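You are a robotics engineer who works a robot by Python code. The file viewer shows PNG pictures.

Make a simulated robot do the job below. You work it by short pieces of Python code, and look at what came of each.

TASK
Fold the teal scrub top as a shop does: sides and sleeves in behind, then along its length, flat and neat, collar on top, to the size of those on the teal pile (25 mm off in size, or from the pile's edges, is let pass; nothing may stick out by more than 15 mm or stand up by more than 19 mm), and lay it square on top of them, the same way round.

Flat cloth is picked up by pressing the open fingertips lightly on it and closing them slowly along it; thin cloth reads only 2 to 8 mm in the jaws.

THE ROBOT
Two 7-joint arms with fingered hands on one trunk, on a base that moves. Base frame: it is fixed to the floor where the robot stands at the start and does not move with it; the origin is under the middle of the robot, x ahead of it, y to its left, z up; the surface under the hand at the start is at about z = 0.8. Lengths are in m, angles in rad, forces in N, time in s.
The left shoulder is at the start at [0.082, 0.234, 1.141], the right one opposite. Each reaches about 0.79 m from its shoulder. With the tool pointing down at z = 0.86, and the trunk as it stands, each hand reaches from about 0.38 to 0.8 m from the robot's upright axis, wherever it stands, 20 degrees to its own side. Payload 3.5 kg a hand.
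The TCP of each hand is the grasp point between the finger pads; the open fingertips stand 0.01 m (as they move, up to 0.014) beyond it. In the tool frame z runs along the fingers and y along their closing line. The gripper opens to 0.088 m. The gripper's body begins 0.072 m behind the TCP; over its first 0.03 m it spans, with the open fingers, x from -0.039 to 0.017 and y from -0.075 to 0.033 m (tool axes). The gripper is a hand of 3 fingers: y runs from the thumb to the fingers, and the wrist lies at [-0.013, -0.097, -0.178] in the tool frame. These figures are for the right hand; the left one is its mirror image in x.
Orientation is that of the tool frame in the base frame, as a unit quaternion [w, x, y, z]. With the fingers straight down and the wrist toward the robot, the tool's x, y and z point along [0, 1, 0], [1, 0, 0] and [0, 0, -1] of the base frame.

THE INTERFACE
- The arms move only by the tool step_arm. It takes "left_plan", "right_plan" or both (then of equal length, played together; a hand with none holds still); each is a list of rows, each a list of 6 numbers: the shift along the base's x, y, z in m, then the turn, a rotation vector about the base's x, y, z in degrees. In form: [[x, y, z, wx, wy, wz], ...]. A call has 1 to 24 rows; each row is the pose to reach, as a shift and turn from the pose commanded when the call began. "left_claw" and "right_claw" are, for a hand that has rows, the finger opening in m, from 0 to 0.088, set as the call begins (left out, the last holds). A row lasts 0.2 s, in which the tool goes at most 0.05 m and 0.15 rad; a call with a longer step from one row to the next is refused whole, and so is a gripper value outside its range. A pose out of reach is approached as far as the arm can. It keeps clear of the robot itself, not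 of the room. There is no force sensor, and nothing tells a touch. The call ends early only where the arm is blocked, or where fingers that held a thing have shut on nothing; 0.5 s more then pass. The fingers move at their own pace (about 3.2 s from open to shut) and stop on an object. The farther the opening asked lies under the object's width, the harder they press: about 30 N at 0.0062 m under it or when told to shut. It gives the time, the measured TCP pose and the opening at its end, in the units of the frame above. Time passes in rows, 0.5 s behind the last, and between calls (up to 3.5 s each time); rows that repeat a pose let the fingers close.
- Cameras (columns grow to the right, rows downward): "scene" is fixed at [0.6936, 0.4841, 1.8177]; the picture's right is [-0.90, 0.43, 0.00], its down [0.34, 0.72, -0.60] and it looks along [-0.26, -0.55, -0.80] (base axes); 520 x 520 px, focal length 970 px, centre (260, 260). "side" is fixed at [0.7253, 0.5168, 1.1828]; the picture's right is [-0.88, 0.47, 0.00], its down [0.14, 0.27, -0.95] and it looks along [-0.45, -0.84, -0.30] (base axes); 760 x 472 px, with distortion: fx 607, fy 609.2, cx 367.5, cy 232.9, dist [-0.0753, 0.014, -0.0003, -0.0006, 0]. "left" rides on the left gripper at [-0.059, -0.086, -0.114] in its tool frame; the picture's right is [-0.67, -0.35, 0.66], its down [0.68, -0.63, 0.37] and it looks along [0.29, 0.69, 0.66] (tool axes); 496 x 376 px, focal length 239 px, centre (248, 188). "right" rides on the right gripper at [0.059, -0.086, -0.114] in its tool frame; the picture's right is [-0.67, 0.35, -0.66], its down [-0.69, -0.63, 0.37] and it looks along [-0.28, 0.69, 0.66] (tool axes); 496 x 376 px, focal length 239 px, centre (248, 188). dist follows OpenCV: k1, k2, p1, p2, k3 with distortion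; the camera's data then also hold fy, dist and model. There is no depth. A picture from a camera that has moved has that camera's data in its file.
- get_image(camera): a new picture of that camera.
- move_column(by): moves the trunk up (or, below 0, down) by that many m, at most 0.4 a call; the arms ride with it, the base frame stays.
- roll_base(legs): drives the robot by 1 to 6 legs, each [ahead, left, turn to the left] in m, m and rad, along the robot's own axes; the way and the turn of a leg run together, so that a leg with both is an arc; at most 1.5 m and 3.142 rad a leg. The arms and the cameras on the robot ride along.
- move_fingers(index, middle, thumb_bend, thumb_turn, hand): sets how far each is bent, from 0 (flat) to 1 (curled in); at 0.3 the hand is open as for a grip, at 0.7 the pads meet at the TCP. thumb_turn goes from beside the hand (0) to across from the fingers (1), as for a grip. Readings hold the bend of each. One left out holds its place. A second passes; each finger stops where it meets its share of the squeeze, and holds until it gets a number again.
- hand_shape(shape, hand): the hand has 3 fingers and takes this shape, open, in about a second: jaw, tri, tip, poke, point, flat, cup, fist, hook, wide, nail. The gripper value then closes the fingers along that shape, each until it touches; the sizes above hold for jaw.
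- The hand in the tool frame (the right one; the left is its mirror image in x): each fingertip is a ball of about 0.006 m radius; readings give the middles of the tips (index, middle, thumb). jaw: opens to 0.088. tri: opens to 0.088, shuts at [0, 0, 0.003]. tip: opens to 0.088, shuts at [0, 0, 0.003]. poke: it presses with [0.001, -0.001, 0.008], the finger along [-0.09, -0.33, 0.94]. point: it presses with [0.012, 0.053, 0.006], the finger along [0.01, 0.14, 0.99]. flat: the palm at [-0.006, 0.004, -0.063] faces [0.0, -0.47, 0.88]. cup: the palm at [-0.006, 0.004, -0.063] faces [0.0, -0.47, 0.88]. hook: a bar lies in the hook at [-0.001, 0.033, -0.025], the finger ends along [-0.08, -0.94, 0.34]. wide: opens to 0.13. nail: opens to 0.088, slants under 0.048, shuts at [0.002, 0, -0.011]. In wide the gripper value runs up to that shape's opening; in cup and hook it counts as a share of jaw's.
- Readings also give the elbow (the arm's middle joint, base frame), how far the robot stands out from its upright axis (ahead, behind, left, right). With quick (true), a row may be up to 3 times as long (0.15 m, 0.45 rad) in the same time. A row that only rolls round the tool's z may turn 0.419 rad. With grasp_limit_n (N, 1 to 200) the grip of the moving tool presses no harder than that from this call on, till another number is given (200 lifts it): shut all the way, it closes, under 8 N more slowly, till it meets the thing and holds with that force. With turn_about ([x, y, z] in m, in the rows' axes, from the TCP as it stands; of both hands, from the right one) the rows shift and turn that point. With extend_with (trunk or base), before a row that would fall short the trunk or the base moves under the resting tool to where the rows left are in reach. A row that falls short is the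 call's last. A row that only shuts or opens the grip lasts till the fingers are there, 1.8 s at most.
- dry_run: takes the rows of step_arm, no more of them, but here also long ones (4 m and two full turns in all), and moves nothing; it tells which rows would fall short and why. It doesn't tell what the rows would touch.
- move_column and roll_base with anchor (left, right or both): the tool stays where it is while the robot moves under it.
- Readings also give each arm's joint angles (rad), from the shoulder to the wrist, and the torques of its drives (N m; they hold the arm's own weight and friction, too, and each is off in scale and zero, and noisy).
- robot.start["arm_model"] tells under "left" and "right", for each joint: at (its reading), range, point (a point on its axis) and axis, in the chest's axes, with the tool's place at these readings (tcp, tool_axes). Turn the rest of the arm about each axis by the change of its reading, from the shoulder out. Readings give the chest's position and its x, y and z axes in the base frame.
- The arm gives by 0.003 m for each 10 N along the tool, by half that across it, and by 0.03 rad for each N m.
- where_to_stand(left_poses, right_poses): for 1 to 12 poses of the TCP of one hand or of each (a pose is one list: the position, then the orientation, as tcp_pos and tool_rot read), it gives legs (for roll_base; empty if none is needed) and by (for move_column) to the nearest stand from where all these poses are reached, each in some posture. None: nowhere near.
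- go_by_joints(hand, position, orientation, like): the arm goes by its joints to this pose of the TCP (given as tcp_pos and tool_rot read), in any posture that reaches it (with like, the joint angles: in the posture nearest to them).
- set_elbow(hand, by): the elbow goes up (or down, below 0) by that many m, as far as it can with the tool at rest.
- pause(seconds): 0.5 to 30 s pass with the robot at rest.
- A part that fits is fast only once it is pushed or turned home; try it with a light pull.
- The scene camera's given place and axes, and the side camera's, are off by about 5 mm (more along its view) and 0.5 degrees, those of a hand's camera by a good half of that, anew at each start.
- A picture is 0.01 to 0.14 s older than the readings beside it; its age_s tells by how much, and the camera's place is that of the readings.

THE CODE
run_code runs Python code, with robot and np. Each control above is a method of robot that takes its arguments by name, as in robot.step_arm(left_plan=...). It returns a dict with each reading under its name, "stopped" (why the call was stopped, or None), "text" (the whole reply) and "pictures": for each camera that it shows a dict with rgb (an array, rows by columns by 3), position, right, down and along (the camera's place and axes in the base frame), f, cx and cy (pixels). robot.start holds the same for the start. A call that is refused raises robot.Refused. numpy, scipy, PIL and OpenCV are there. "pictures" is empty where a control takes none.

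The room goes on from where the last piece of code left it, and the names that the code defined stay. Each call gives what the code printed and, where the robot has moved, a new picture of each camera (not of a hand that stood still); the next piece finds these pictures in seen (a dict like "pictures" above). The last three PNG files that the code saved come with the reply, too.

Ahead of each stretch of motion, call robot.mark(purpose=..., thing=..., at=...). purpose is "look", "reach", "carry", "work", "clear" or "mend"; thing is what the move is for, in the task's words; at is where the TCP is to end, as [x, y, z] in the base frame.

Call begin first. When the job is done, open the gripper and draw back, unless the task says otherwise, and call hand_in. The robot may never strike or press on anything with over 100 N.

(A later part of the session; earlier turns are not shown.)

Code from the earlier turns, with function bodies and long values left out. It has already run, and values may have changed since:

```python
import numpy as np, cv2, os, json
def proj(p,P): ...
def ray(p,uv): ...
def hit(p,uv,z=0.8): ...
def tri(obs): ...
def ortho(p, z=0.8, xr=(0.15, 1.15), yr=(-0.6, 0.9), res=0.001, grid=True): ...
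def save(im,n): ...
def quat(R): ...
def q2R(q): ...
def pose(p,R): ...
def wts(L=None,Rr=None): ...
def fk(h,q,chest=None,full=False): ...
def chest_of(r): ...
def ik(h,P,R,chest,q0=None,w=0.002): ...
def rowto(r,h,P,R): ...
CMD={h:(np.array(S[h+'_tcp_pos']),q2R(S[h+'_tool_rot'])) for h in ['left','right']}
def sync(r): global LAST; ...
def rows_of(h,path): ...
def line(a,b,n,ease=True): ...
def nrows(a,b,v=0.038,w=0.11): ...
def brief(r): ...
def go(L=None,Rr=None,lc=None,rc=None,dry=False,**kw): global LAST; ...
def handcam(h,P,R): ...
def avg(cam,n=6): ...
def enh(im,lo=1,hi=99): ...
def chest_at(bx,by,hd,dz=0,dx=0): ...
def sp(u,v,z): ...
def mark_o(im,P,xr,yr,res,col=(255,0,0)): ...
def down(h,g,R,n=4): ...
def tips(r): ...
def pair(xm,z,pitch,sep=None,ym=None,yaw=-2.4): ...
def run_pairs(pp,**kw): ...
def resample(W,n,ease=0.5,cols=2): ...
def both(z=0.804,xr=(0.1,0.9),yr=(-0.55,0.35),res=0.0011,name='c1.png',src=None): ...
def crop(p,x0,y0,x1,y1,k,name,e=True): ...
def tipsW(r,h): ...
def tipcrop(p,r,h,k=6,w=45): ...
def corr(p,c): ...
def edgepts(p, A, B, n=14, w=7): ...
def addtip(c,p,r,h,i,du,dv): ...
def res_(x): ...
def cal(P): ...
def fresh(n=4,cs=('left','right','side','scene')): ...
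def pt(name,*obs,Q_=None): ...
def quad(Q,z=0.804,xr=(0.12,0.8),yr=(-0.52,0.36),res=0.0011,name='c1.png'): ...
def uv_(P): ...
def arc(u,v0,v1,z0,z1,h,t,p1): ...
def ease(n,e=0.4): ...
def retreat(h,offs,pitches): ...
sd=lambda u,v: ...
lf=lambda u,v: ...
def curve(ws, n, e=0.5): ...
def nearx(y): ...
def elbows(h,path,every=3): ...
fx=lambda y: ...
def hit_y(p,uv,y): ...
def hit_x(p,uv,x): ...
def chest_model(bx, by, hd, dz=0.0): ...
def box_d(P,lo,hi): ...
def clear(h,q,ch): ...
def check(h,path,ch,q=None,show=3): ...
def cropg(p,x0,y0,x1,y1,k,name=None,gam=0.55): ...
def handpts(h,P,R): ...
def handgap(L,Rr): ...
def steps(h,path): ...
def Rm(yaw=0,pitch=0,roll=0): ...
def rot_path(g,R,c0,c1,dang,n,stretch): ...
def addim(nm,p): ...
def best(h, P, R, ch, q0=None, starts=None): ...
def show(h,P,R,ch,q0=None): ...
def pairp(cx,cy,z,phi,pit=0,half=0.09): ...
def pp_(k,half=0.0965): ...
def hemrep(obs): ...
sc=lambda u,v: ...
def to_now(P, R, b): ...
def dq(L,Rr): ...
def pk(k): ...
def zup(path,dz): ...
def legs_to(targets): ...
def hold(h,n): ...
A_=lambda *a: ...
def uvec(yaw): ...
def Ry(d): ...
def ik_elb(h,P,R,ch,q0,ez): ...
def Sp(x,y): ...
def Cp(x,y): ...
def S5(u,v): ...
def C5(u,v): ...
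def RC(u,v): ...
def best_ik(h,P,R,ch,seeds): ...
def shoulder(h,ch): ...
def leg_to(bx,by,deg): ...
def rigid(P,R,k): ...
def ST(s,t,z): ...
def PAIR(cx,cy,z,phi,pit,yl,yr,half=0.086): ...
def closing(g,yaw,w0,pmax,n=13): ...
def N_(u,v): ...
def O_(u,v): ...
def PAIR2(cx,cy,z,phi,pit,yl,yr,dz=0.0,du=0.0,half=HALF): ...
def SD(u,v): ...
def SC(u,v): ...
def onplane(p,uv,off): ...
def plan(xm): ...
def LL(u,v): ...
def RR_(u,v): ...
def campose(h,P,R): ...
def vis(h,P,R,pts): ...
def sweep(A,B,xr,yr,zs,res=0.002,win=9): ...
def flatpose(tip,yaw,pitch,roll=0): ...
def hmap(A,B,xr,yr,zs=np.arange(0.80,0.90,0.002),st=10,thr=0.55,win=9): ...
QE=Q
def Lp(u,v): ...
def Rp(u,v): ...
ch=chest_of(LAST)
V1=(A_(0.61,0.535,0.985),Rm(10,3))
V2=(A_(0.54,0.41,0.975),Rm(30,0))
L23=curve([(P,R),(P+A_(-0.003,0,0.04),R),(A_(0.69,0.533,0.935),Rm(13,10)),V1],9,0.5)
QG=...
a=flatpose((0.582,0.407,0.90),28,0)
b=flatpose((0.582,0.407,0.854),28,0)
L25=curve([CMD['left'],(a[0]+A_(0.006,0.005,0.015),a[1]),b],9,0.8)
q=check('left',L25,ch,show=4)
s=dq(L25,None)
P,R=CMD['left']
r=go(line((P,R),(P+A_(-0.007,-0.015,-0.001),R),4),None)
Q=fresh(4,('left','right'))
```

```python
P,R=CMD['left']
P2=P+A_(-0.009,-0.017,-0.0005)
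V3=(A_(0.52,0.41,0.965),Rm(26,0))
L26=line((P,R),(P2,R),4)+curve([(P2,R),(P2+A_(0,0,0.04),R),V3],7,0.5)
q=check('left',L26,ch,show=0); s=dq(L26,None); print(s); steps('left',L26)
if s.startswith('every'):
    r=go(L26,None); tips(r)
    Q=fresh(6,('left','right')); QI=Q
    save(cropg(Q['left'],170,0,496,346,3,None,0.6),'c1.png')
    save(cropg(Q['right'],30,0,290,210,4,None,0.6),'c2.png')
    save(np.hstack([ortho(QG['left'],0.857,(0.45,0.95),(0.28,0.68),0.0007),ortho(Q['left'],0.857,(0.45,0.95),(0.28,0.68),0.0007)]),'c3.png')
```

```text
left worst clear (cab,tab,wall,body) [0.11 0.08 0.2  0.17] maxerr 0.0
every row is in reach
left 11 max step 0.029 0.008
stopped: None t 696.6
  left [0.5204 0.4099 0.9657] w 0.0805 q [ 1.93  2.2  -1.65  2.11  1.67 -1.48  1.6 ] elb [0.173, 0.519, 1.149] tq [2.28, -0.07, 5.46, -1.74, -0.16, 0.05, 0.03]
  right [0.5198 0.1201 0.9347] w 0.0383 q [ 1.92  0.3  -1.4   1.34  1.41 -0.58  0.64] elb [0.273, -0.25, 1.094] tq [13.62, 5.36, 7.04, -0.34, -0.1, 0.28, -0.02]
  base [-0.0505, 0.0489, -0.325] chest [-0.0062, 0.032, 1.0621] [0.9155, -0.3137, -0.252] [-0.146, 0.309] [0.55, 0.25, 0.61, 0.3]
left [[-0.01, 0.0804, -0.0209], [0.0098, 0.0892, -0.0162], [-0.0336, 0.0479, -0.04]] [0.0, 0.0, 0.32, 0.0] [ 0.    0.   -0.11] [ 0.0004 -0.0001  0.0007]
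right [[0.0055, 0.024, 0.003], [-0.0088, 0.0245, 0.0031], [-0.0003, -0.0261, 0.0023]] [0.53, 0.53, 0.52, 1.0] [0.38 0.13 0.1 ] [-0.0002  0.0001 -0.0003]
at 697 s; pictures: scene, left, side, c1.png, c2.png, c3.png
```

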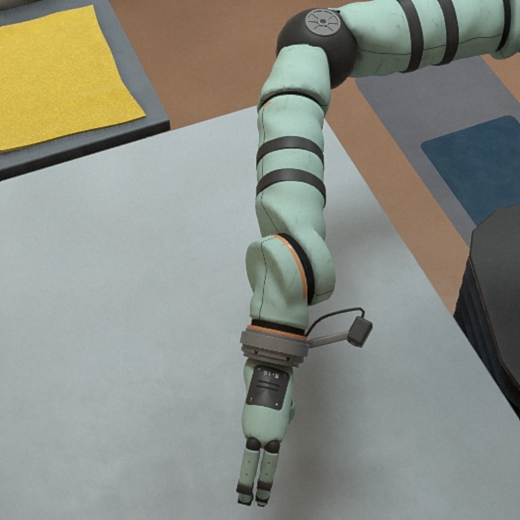

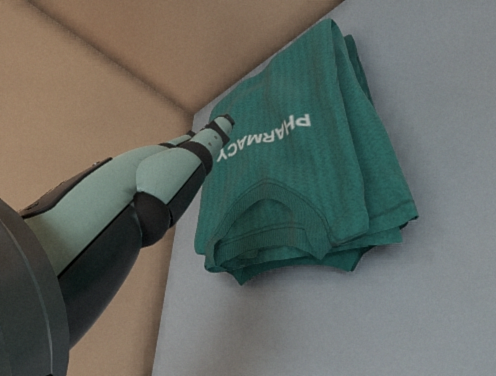

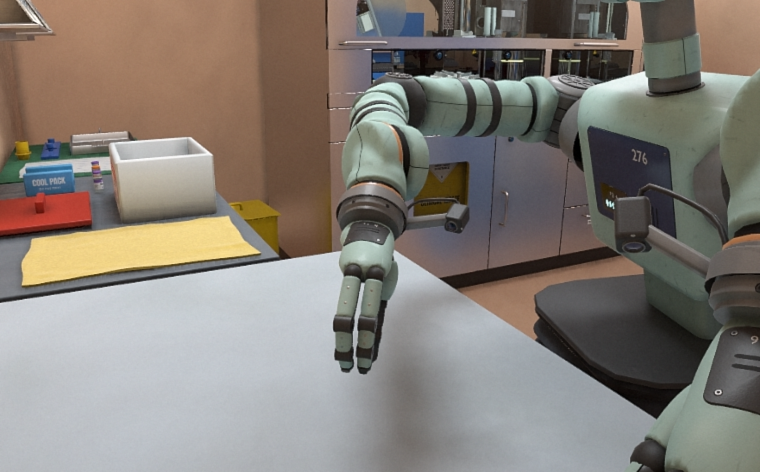

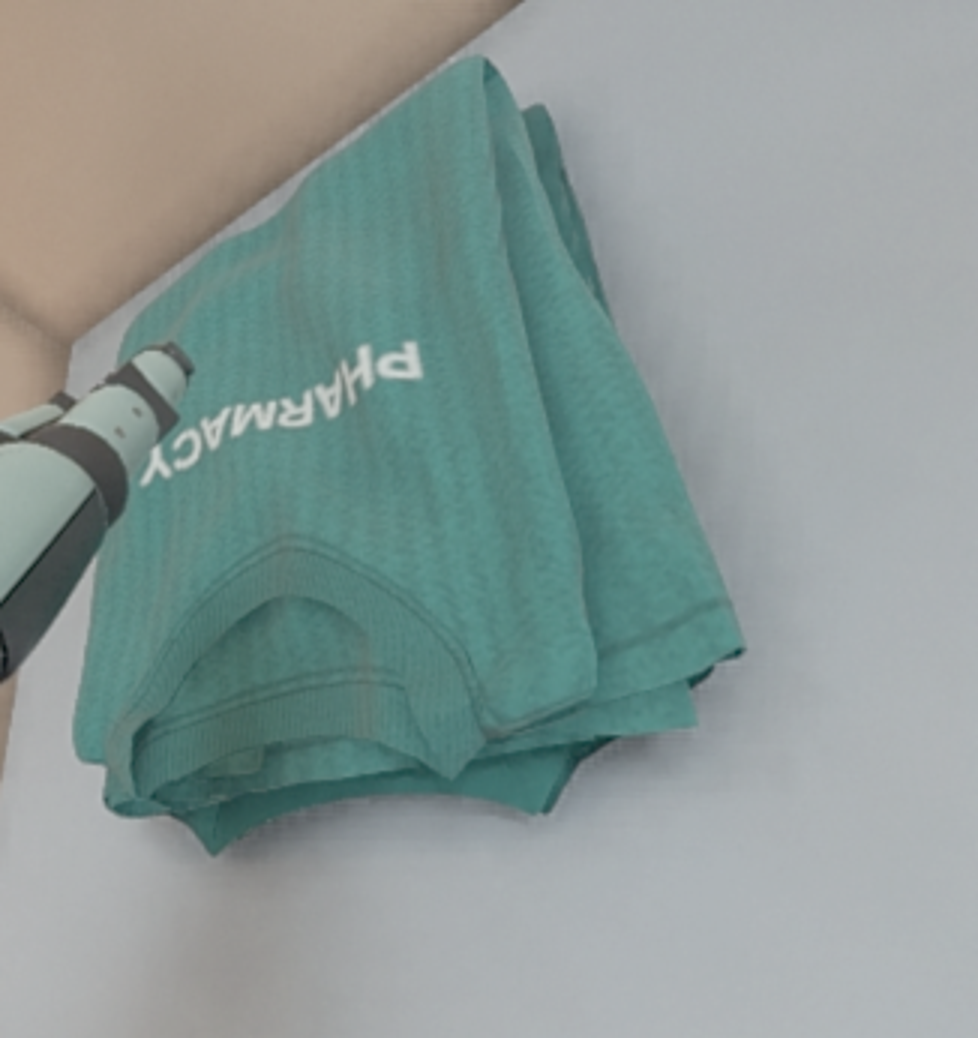

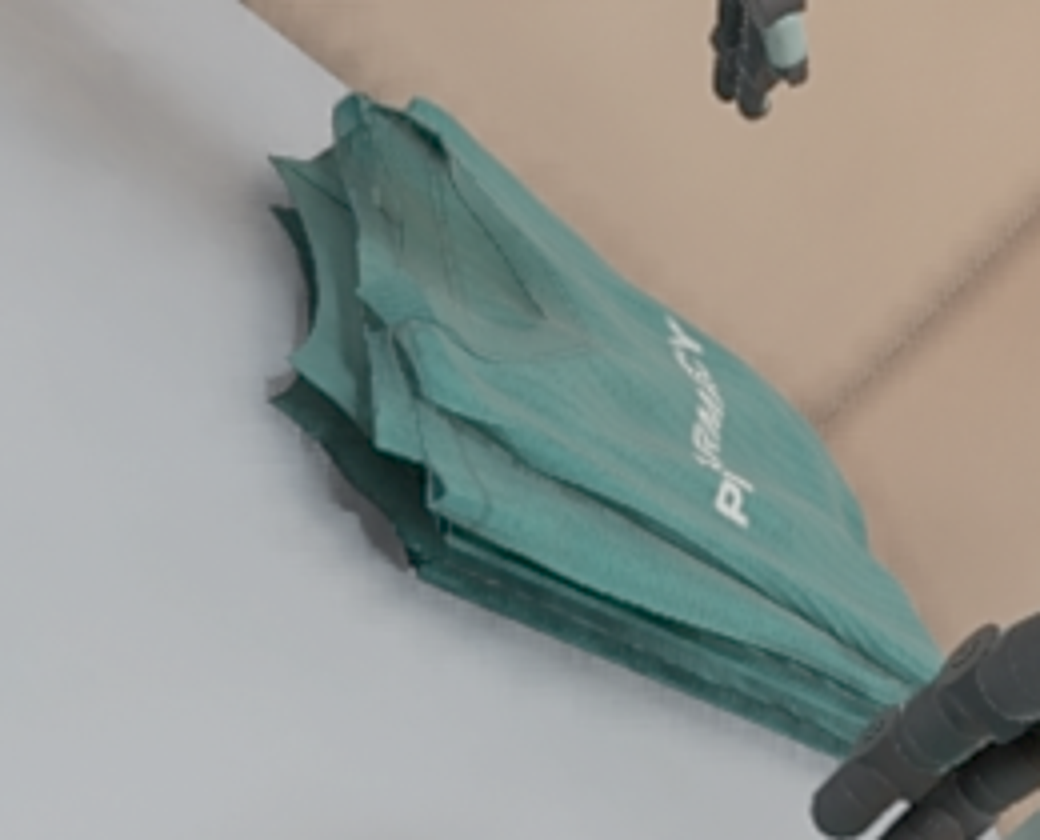

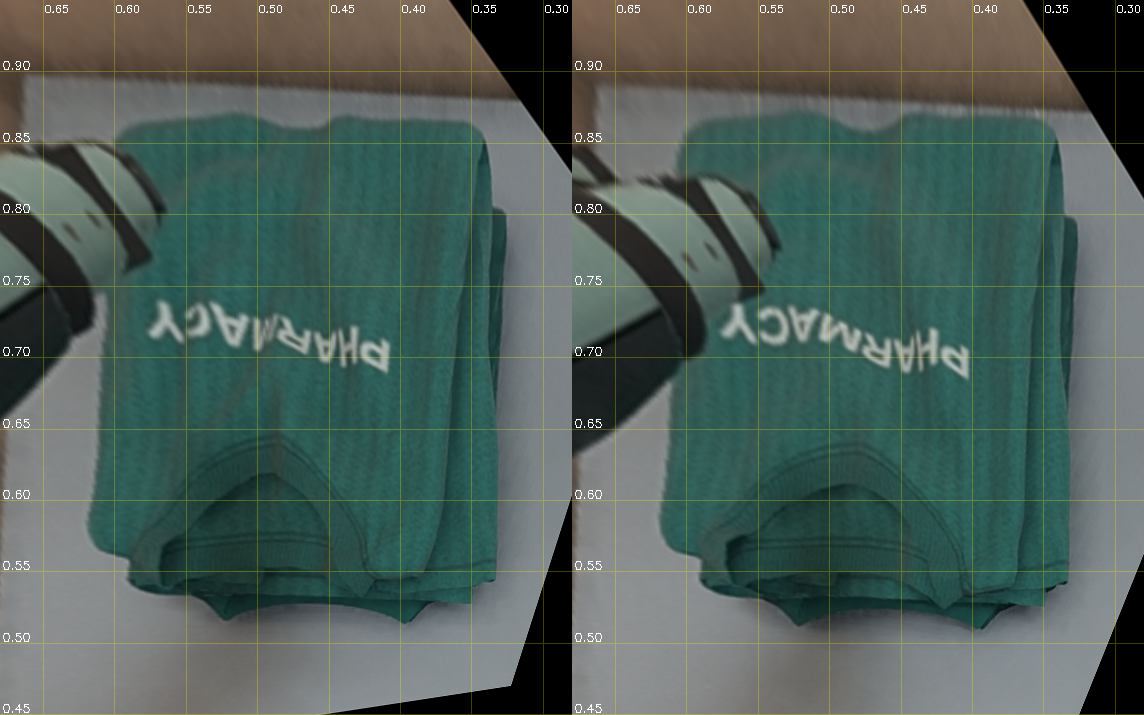

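```python
VA=(A_(0.57,0.48,1.01),Rm(38,0)); VB=(A_(0.58,0.585,1.01),Rm(18,0))
robot.mark(purpose="look",thing="teal scrub top",at=VB[0].tolist())
LA=curve([CMD['left'],VA],5,0.4); q=check('left',LA,ch,show=0); LB=curve([VA,VB],6,0.4); q=check('left',LB,ch,q,show=2)
s=dq(LA+LB,None); print(s)
if s.startswith('every'):
    r=go(LA,None); QJ=fresh(8,('left',))
    r=go(LB,None); Q=fresh(8,('left','right')); QK=Q
    Z,C=hmap(QJ['left'],Q['left'],(0.50,0.88),(0.33,0.64),zs=np.arange(0.825,0.895,0.001),thr=0.4,win=7)
    save(np.hstack([ortho(QJ['left'],0.857,(0.45,0.95),(0.28,0.68),0.0007),ortho(Q['left'],0.857,(0.45,0.95),(0.28,0.68),0.0007)]),'c3.png')
    im=cv2.applyColorMap(np.clip((Z-0.838)/0.045*255,0,255).astype(np.uint8),cv2.COLORMAP_JET)[...,::-1].copy(); im[C<0.35]=0
    save(cv2.resize(im,None,fx=4,fy=4,interpolation=cv2.INTER_NEAREST),'c2.png')
```

```text
left worst clear (cab,tab,wall,body) [0.11 0.19 0.2  0.17] maxerr 0.0
   left [0.57 0.49 1.01] err 0.0 0.0 elb [0.21 0.51 1.15] clr [0.11 0.19 0.21 0.17] q [ 2.   2.1 -1.6  1.7  1.8 -1.5  1.4]
   left [0.57 0.53 1.01] err 0.0 0.0 elb [0.2  0.52 1.15] clr [0.11 0.19 0.2  0.17] q [ 2.   2.1 -1.7  1.6  1.8 -1.4  1.1]
   left [0.58 0.57 1.01] err 0.0 0.0 elb [0.2  0.52 1.15] clr [0.11 0.19 0.16 0.17] q [ 2.   2.1 -1.7  1.4  1.9 -1.3  0.7]
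   left [0.58 0.58 1.01] err 0.0 0.0 elb [0.2  0.52 1.15] clr [0.11 0.19 0.14 0.17] q [ 2.   2.1 -1.7  1.3  2.  -1.2  0.6]
left worst clear (cab,tab,wall,body) [0.11 0.19 0.14 0.17] maxerr 0.0
every row is in reach
stopped: None t 698.1
  left [0.5713 0.4796 1.0105] w 0.0805 q [ 1.9   2.08 -1.56  1.73  1.77 -1.6   1.57] elb [0.208, 0.509, 1.157] tq [3.58, 0.42, 5.95, -1.4, -0.15, 0.05, 0.04]
  right [0.5199 0.1201 0.9347] w 0.0383 q [ 1.92  0.3  -1.4   1.35  1.41 -0.58  0.64] elb [0.273, -0.25, 1.094] tq [13.38, 5.37, 6.98, -0.53, -0.07, 0.28, -0.04]
  base [-0.0505, 0.0489, -0.325] chest [-0.0059, 0.032, 1.062] [0.9154, -0.3137, -0.2522] [-0.146, 0.309] [0.55, 0.25, 0.7, 0.3]
stopped: None t 699.7
  left [0.5811 0.5852 1.0105] w 0.0805 q [ 2.03  2.11 -1.76  1.29  1.98 -1.26  0.61] elb [0.201, 0.513, 1.149] tq [2.53, -0.54, 5.81, -1.02, 0.07, 0.22, 0.04]
  right [0.5199 0.1201 0.9347] w 0.0383 q [ 1.91  0.3  -1.4   1.34  1.41 -0.58  0.64] elb [0.273, -0.25, 1.094] tq [13.46, 5.37, 6.92, -0.56, -0.06, 0.25, -0.01]
  base [-0.0505, 0.0489, -0.325] chest [-0.0062, 0.0324, 1.0627] [0.9156, -0.3139, -0.2512] [-0.146, 0.309] [0.55, 0.25, 0.79, 0.3]
y      63   61   59   57   55   53   51   49   47   45   43   41   39   37   35
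0.87   46   58   59   63   59   61   62   56   51   56   62   59   48    .    .
0.85   52   61   61   65   66   67   63   56   53   63   64   63   68    .    .
0.83   56   64   63   67   65   67   95   60   72   77   62   61    .    .    .
0.81   56   64   64   66   90   90   91   64   60   63   60   58   59    .    .
0.79   35   86   51   71   71   74   67   61   60   66   62   57   57   60    .
0.77   34   90   56   74   77   74   67   60   59   67   66   57   57   65    .
0.75   35   56   50   75   76   73   69   60   57   67   68   59    .    .    .
0.73   35   53   56   70   69   68   68   66   58   58   68   63    .    .    .
0.71   35   54   58   70   68   67   68   66   58   57   67   65    .    .    .
0.69   37   41   62   70   67   65   68   66   60   57   35   63   59    .    .
0.67   38   46   63   66   63   63   65   68   66   58    .    .   64    .    .
0.65   38   49   63   64   63   65   65   64   68    .    .    .    .    .    .
0.63   39   45   64   63   64   65   60   66   69   70    .    .    .    .    .
0.61   41   41   62   64   63   60   49   58   62    .    .    .    .    .    .
0.59   43   47   65   64   62   53   50   49   63    .    .    .    .    .    .
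0.57   41   36    .   69   70   61   49   48    .    .    .    .    .    .    .
0.55   33   35   48   65   37   53   49    .    .    .    .    .    .    .    .
0.53   30   40   49   25   25   25   40    .    .    .    .    .    .    .    .
0.51    .   25   25   25   25   25   25    .    .    .    .    .    .    .    .
at 700 s; pictures: scene, left, side, c3.png, c2.png
```

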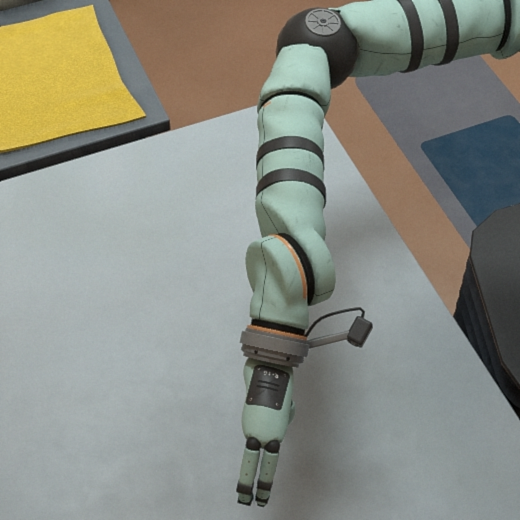

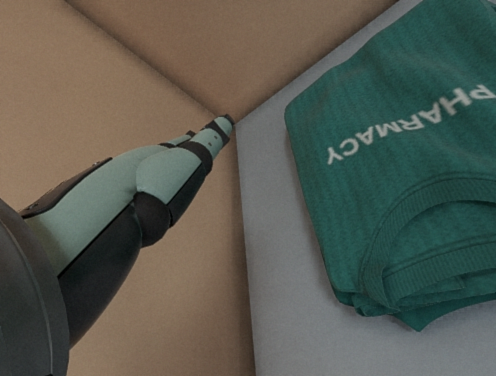

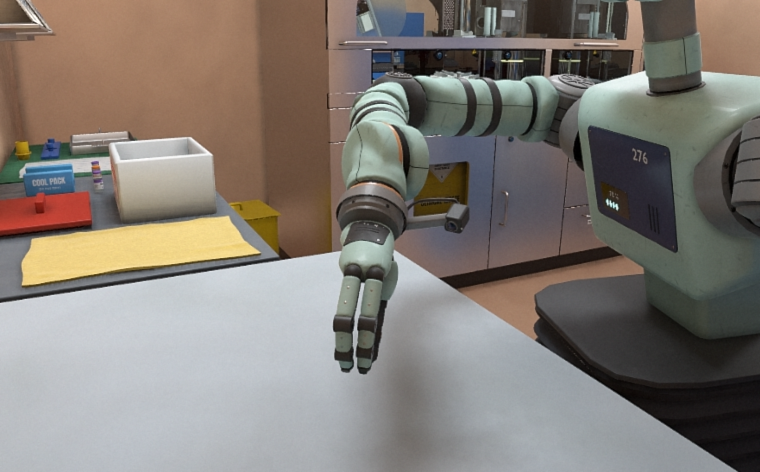

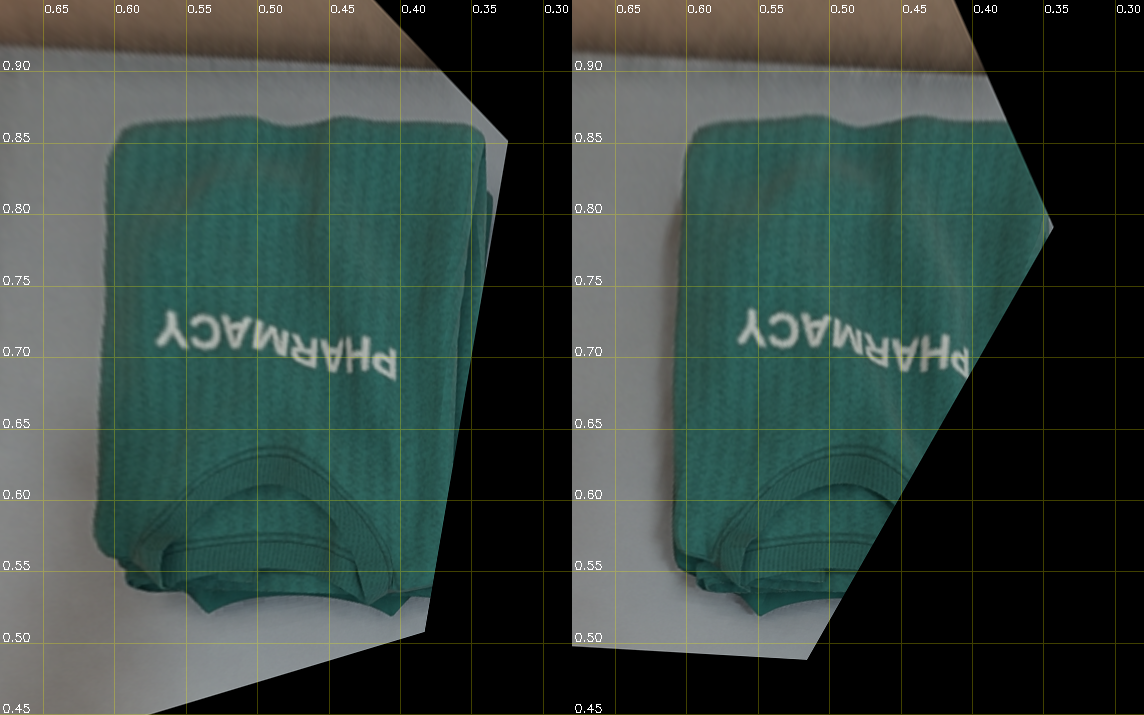

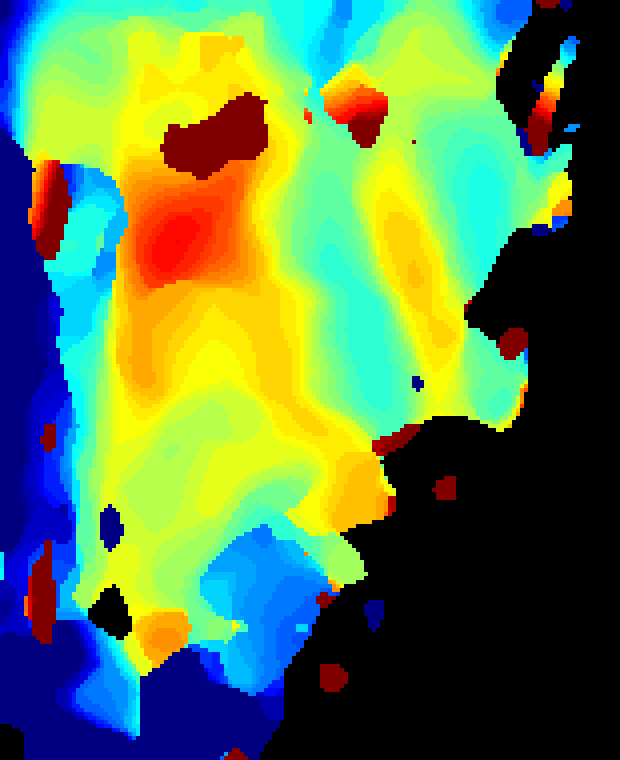

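```python
a=flatpose((0.618,0.577,0.90),14,0); b=flatpose((0.618,0.577,0.8545),14,0)
L27=curve([CMD['left'],(a[0]+A_(0.006,0.005,0.015),a[1]),b],10,0.8)
q=check('left',L27,ch,show=4); s=dq(L27,None); print(s); steps('left',L27)
if s.startswith('every'):
    robot.mark(purpose="reach",thing="left shoulder of the teal scrub top",at=b[0].tolist())
    r=go(L27,None); tips(r)
    Q=fresh(4,('left','right')); QL=Q
    save(cropg(Q['left'],100,0,496,376,2,None,0.6),'c1.png')
    save(cropg(Q['right'],30,0,290,210,4,None,0.6),'c2.png')
```

```text
left [0.58 0.58 1.  ] err 0.0 0.0 elb [0.2  0.52 1.15] clr [0.11 0.19 0.14 0.17] q [ 2.   2.1 -1.8  1.3  2.  -1.2  0.6]
   left [0.55 0.57 0.93] err 0.0 0.0 elb [0.17 0.53 1.14] clr [0.1  0.17 0.16 0.17] q [ 2.   2.2 -1.9  1.6  1.8 -1.   0.6]
   left [0.54 0.56 0.84] err 0.0 0.0 elb [0.17 0.53 1.13] clr [0.1  0.09 0.17 0.17] q [ 1.9  2.2 -2.2  1.6  1.6 -0.6  0.7]
   left [0.54 0.56 0.84] err 0.0 0.0 elb [0.18 0.52 1.13] clr [0.1  0.09 0.17 0.17] q [ 1.9  2.2 -2.2  1.6  1.6 -0.6  0.7]
left worst clear (cab,tab,wall,body) [0.1  0.09 0.14 0.17] maxerr 0.0
every row is in reach
left 10 max step 0.025 0.015
stopped: None t 702.2
  left [0.5366 0.556  0.8368] w 0.0805 q [ 1.93  2.19 -2.21  1.63  1.62 -0.59  0.67] elb [0.173, 0.523, 1.135] tq [1.45, -0.02, 5.0, -1.3, 0.1, 0.14, 0.02]
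  right [0.5196 0.12   0.9348] w 0.0383 q [ 1.91  0.3  -1.4   1.34  1.41 -0.58  0.64] elb [0.273, -0.25, 1.094] tq [13.32, 4.41, 6.92, -0.87, -0.04, 0.29, -0.07]
  base [-0.0505, 0.0489, -0.325] chest [-0.0068, 0.0323, 1.063] [0.9159, -0.3138, -0.2505] [-0.146, 0.309] [0.55, 0.25, 0.74, 0.3]
left [[-0.01, 0.0804, -0.0209], [0.0099, 0.0891, -0.0164], [-0.0336, 0.0479, -0.04]] [0.0, 0.0, 0.32, 0.0] [ 0.27 -0.21 -0.03] [ 0.0011 -0.0004  0.0003]
right [[0.0055, 0.024, 0.003], [-0.0088, 0.0245, 0.0031], [-0.0003, -0.0261, 0.0023]] [0.53, 0.53, 0.52, 1.0] [0.38 0.13 0.1 ] [-0.0004  0.     -0.0002]
at 702 s; pictures: scene, left, side, c1.png, c2.png
```

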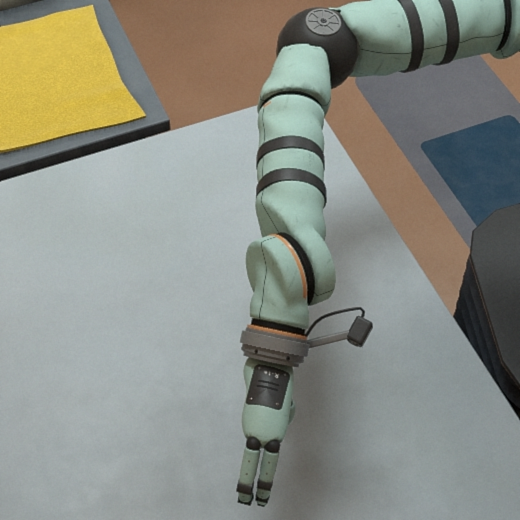

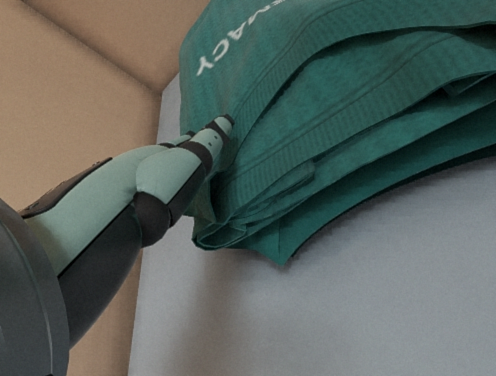

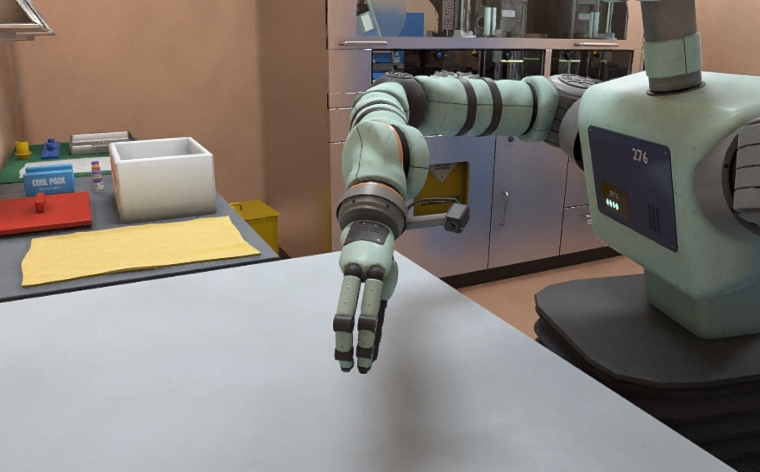

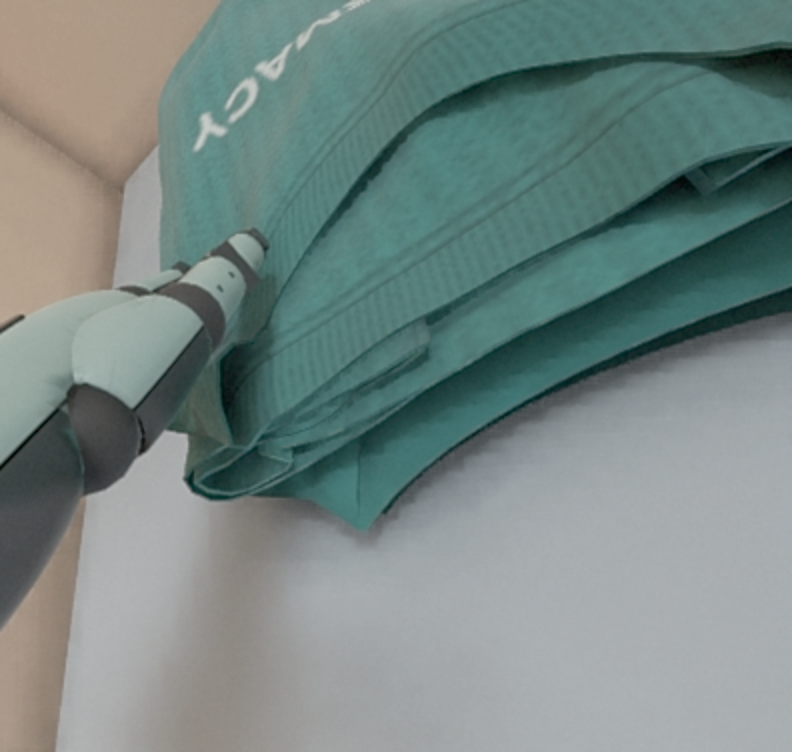

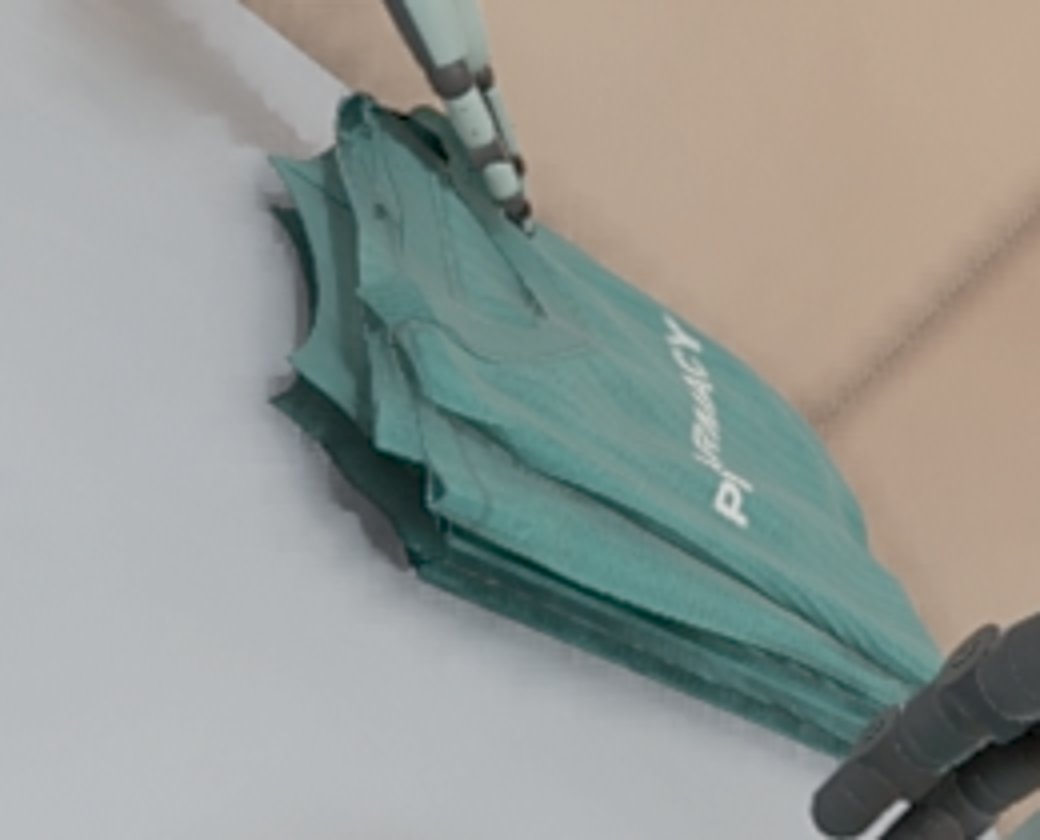

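```python
P,R=CMD['left']
robot.mark(purpose="work",thing="left shoulder of the teal scrub top",at=(P+A_(-0.02,0.002,-0.003)).tolist())
P1_=P+A_(0,0,-0.003)
r=go([(P1_,R)]+line((P1_,R),(P1_+A_(-0.02,0.002,0),R),5),None); tips(r)
Q=fresh(4,('left','right'))
save(cropg(Q['left'],100,0,496,376,2,None,0.6),'c1.png')
save(cropg(Q['right'],30,0,290,210,4,None,0.6),'c2.png')
```

```text
stopped: None t 703.7
  left [0.5172 0.5579 0.8344] w 0.0 q [ 1.83  2.24 -2.13  1.7   1.59 -0.56  0.68] elb [0.157, 0.524, 1.14] tq [-0.36, 1.12, 3.61, -1.12, 0.29, -0.19, 0.01]
  right [0.5198 0.1199 0.9347] w 0.0383 q [ 1.92  0.3  -1.4   1.35  1.41 -0.58  0.64] elb [0.273, -0.25, 1.093] tq [13.52, 4.53, 6.99, -0.59, -0.1, 0.29, -0.02]
  base [-0.0505, 0.0489, -0.325] chest [-0.0061, 0.0319, 1.0617] [0.9153, -0.3137, -0.2525] [-0.146, 0.309] [0.55, 0.25, 0.74, 0.3]
left [[-0.0098, 0.0817, -0.0212], [0.0083, 0.0905, -0.0165], [-0.0336, 0.0479, -0.04]] [0.0, 0.0, 0.32, 0.0] [ 0.38 -0.44 -0.1 ] [ 0.0017 -0.0005  0.0009]
right [[0.0055, 0.024, 0.003], [-0.0088, 0.0245, 0.0031], [-0.0003, -0.0261, 0.0023]] [0.53, 0.53, 0.52, 1.0] [0.38 0.13 0.1 ] [-0.0002 -0.0001 -0.0003]
at 704 s; pictures: scene, left, side, c1.png, c2.png
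```

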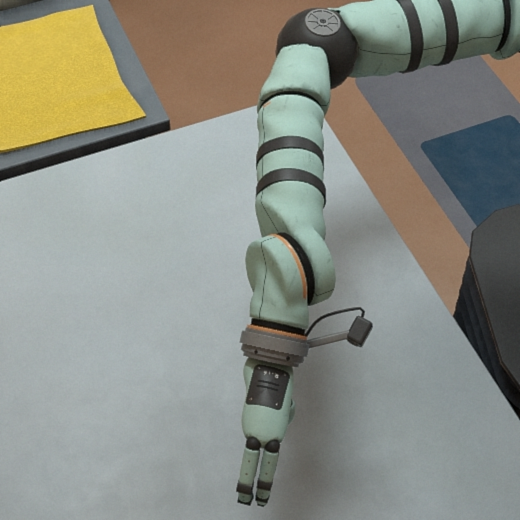

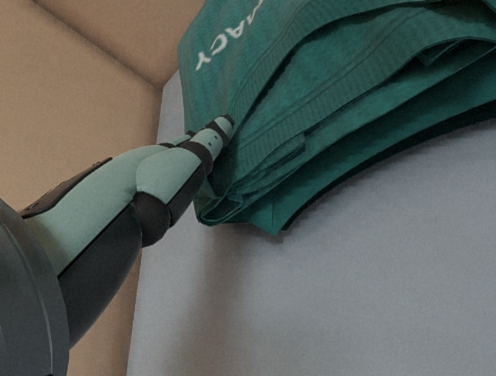

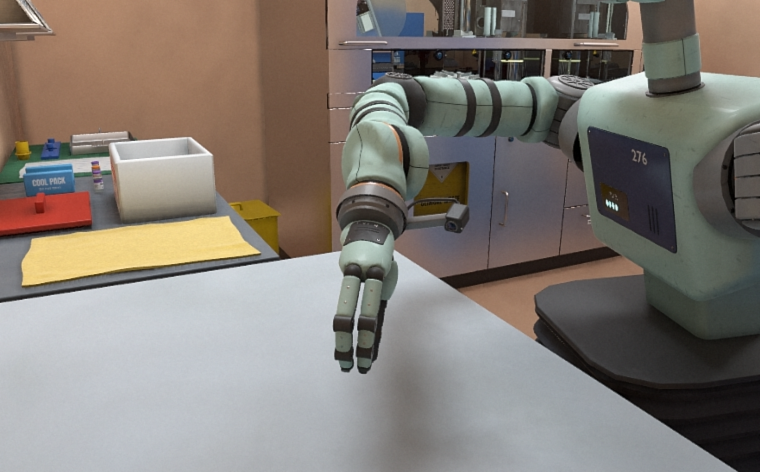

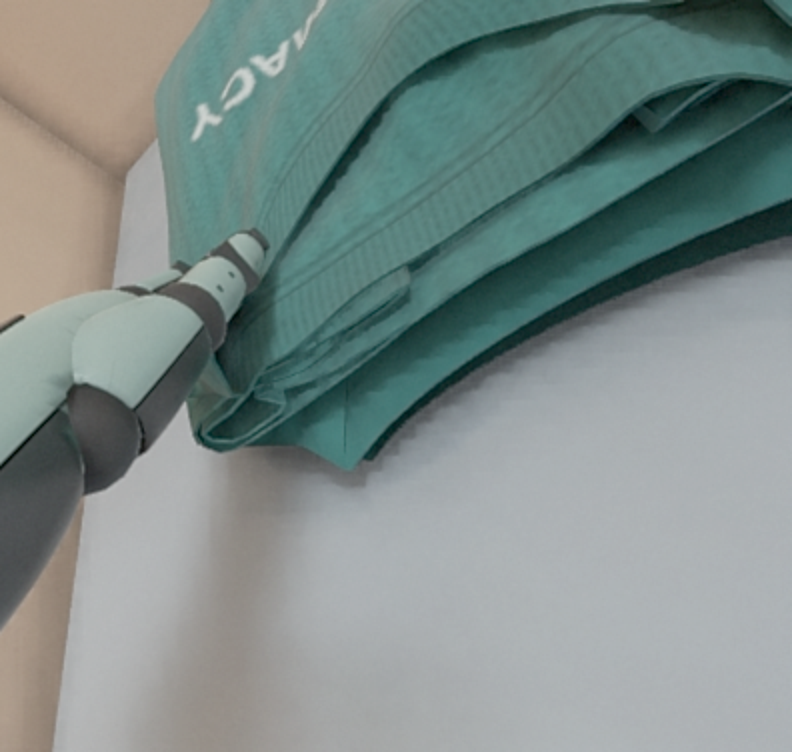

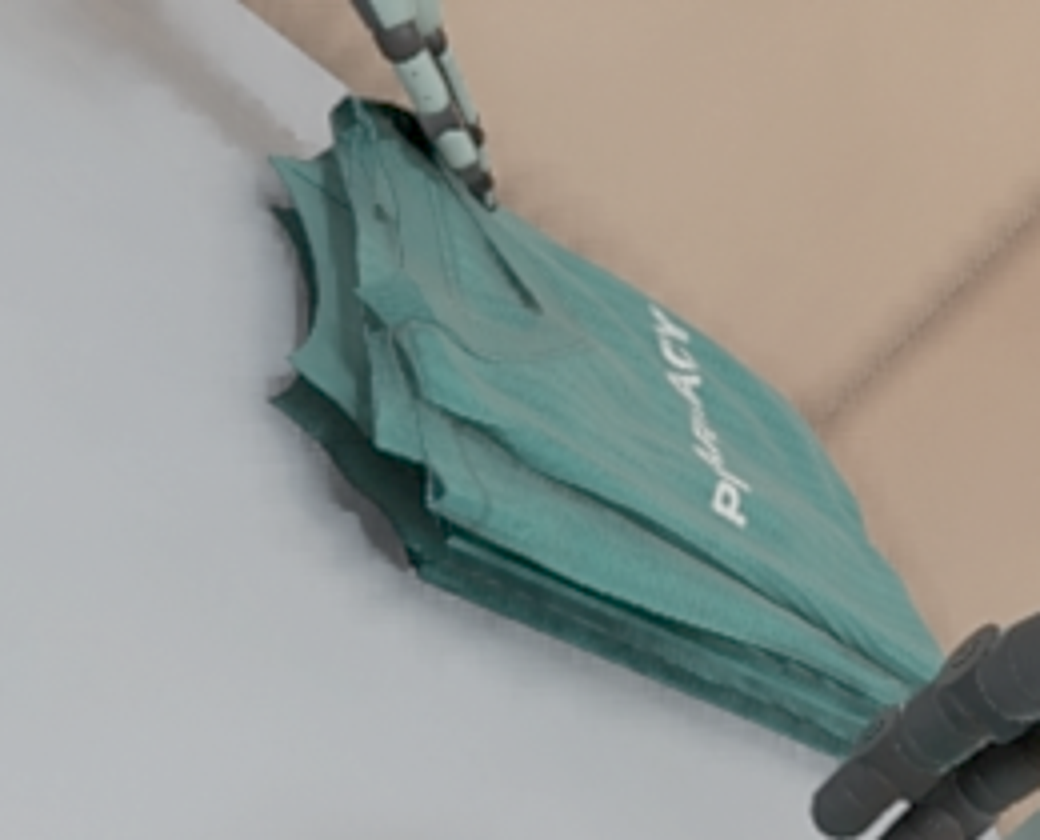

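```python
def skyline(p,ys=0.555,xs=np.arange(0.60,0.87,0.02)):
    im=p['rgb'].astype(float); t=(im[...,1]-im[...,0])
    out=[]
    for x in xs:
        zs=np.arange(0.90,0.84,-0.0005); uv,_=proj(p,np.stack([np.full_like(zs,x),np.full_like(zs,ys),zs],-1))
        v=cv2.remap(t.astype(np.float32),uv[None,:,0].astype(np.float32),uv[None,:,1].astype(np.float32),cv2.INTER_LINEAR)[0]
        k=np.argmax(v>5); out.append((zs[k]-0.8)*1000)
    return np.round(out).astype(int)
print(np.round(np.arange(0.60,0.87,0.02)*100).astype(int))
for n,q_ in (('E',QE),('G',QG),('K',QK),('now',Q)): print(skyline(q_['right']),n)
P,R=CMD['left']
c=flatpose((0.778,0.553,0.8545),14,14)
L28=curve([(P,R),(P+A_(0.002,0,0.045),R),flatpose((0.70,0.566,0.925),14,8),flatpose((0.774,0.554,0.905),14,14),c],14,0.8)
q=check('left',L28,ch,show=0); s=dq(L28,None); print(s); steps('left',L28)
if s.startswith('every'):
    robot.mark(purpose="work",thing="teal scrub top",at=c[0].tolist())
    r=go(L28,None); tips(r)
    Q=fresh(4,('left','right'))
    save(cropg(Q['right'],30,0,290,210,4,None,0.6),'c2.png')
```

```text
[60 62 64 66 68 70 72 74 76 78 80 82 84 86]
[79 77 77 75 76 78 79 80 80 78 76 74 70 64] E
[79 78 77 75 76 78 80 80 80 78 76 74 69 63] G
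[79 77 76 74 75 76 78 79 79 78 76 74 69 63] K
[64 66 69 72 74 76 77 78 78 78 76 73 67 62] now
left worst clear (cab,tab,wall,body) [0.1  0.05 0.16 0.16] maxerr 0.0
every row is in reach
left 14 max step 0.035 0.037
stopped: None t 707.4
  left [0.7046 0.5358 0.8174] w 0.0 q [ 1.58  1.64 -2.08  1.11  1.54 -0.16  0.84] elb [0.319, 0.46, 1.11] tq [6.38, 4.12, 3.2, -2.68, 0.14, 0.02, 0.01]
  right [0.52   0.1198 0.9348] w 0.0383 q [ 1.92  0.3  -1.4   1.35  1.41 -0.59  0.65] elb [0.274, -0.251, 1.092] tq [13.76, 5.3, 7.15, -0.45, -0.01, 0.22, -0.05]
  base [-0.0506, 0.0489, -0.325] chest [-0.0047, 0.0312, 1.059] [0.9144, -0.3133, -0.2565] [-0.146, 0.309] [0.64, 0.25, 0.77, 0.3]
left [[-0.01, 0.0815, -0.0221], [0.0091, 0.0907, -0.0181], [-0.0336, 0.0479, -0.04]] [0.0, 0.0, 0.32, 0.0] [ 0.07 -0.07  0.17] [0.0024 0.0017 0.0009]
right [[0.0055, 0.024, 0.003], [-0.0088, 0.0245, 0.0031], [-0.0003, -0.0261, 0.0023]] [0.53, 0.53, 0.52, 1.0] [0.38 0.13 0.1 ] [ 0.     -0.0002 -0.0002]
at 708 s; pictures: scene, left, side, c2.png
```

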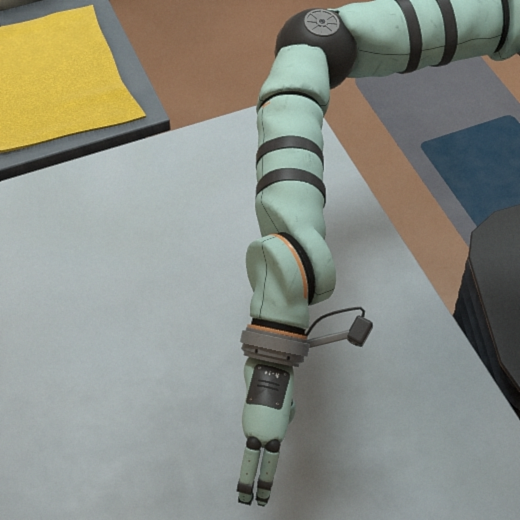

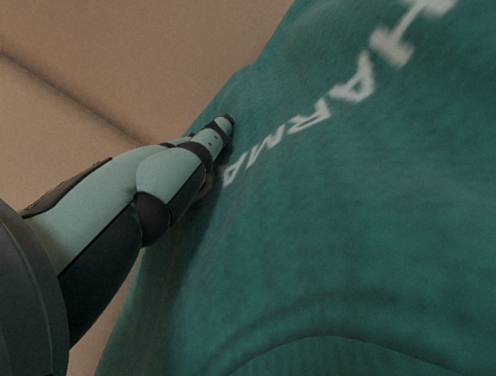

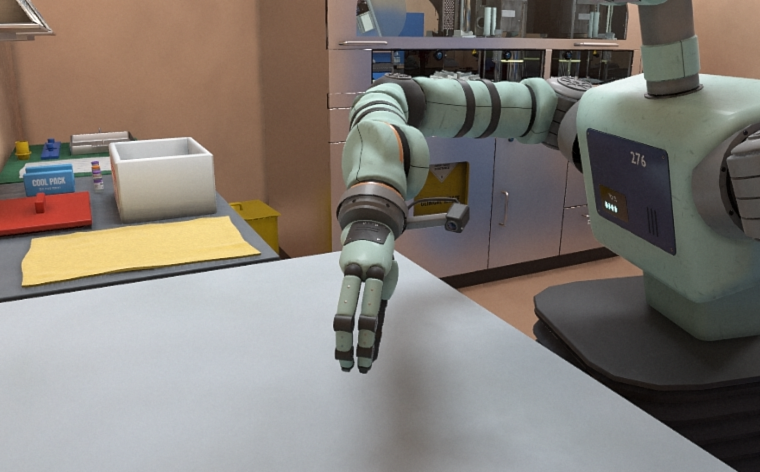

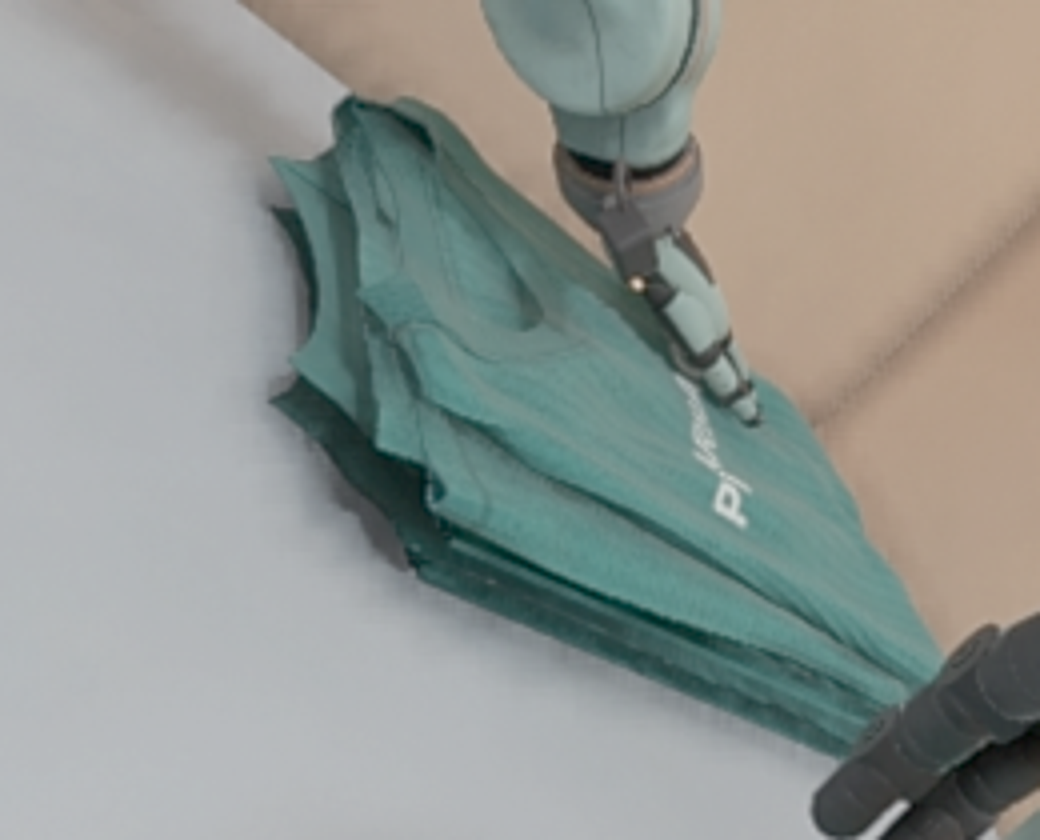

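```python
P,R=CMD['left']
Pd=P+A_(0,0,-0.004)
r=go([(P+A_(0,0,-0.002),R),(Pd,R),(Pd,R),(Pd,R)],None); tips(r)
up=(P+A_(-0.02,0,0.085),Rm(14,10))
r=go(curve([(Pd,R),(P+A_(-0.002,0,0.035),R),up],6,0.5),None)
Q=fresh(6,('left','right'))
print(skyline(Q['right']))
save(cropg(Q['right'],30,0,290,210,4,None,0.6),'c2.png')
save(cropg(Q['left'],170,0,496,376,3,None,0.6),'c1.png')
```

```text
stopped: None t 709.6
  left [0.7047 0.5353 0.815 ] w 0.0805 q [ 1.57  1.63 -2.09  1.11  1.52 -0.15  0.87] elb [0.32, 0.46, 1.109] tq [5.59, 3.89, 2.1, -2.49, 0.1, -0.16, 0.0]
  right [0.5196 0.1199 0.9351] w 0.0383 q [ 1.92  0.3  -1.4   1.35  1.41 -0.59  0.65] elb [0.274, -0.25, 1.093] tq [13.13, 4.92, 6.95, -0.64, -0.07, 0.33, -0.05]
  base [-0.0505, 0.0489, -0.325] chest [-0.0051, 0.0312, 1.0594] [0.9146, -0.3133, -0.2557] [-0.146, 0.309] [0.63, 0.25, 0.77, 0.3]
left [[-0.0095, 0.0809, -0.0218], [0.0094, 0.0897, -0.0194], [-0.0336, 0.0479, -0.04]] [0.0, 0.0, 0.32, 0.0] [-0.13 -0.35  0.06] [0.0025 0.0012 0.0025]
right [[0.0055, 0.024, 0.003], [-0.0088, 0.0245, 0.0031], [-0.0003, -0.0261, 0.0023]] [0.53, 0.53, 0.52, 1.0] [0.38 0.13 0.1 ] [-0.0004 -0.0001  0.0001]
stopped: None t 711.3
  left [0.6832 0.5341 0.9017] w 0.0 q [ 1.75  1.83 -1.92  1.24  1.78 -0.54  0.63] elb [0.277, 0.483, 1.14] tq [6.24, 2.58, 5.01, -2.56, 0.14, 0.19, 0.02]
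  right [0.5199 0.1201 0.9348] w 0.0383 q [ 1.92  0.3  -1.4   1.35  1.41 -0.59  0.65] elb [0.274, -0.251, 1.093] tq [13.13, 4.58, 6.93, -0.67, -0.09, 0.27, -0.06]
  base [-0.0505, 0.0489, -0.325] chest [-0.0047, 0.0317, 1.0593] [0.9144, -0.3135, -0.256] [-0.146, 0.309] [0.62, 0.25, 0.76, 0.3]
[74 73 72 72 73 74 76 76 79 80 77 74 68 62]
at 711 s; pictures: scene, left, side, c2.png, c1.png
```

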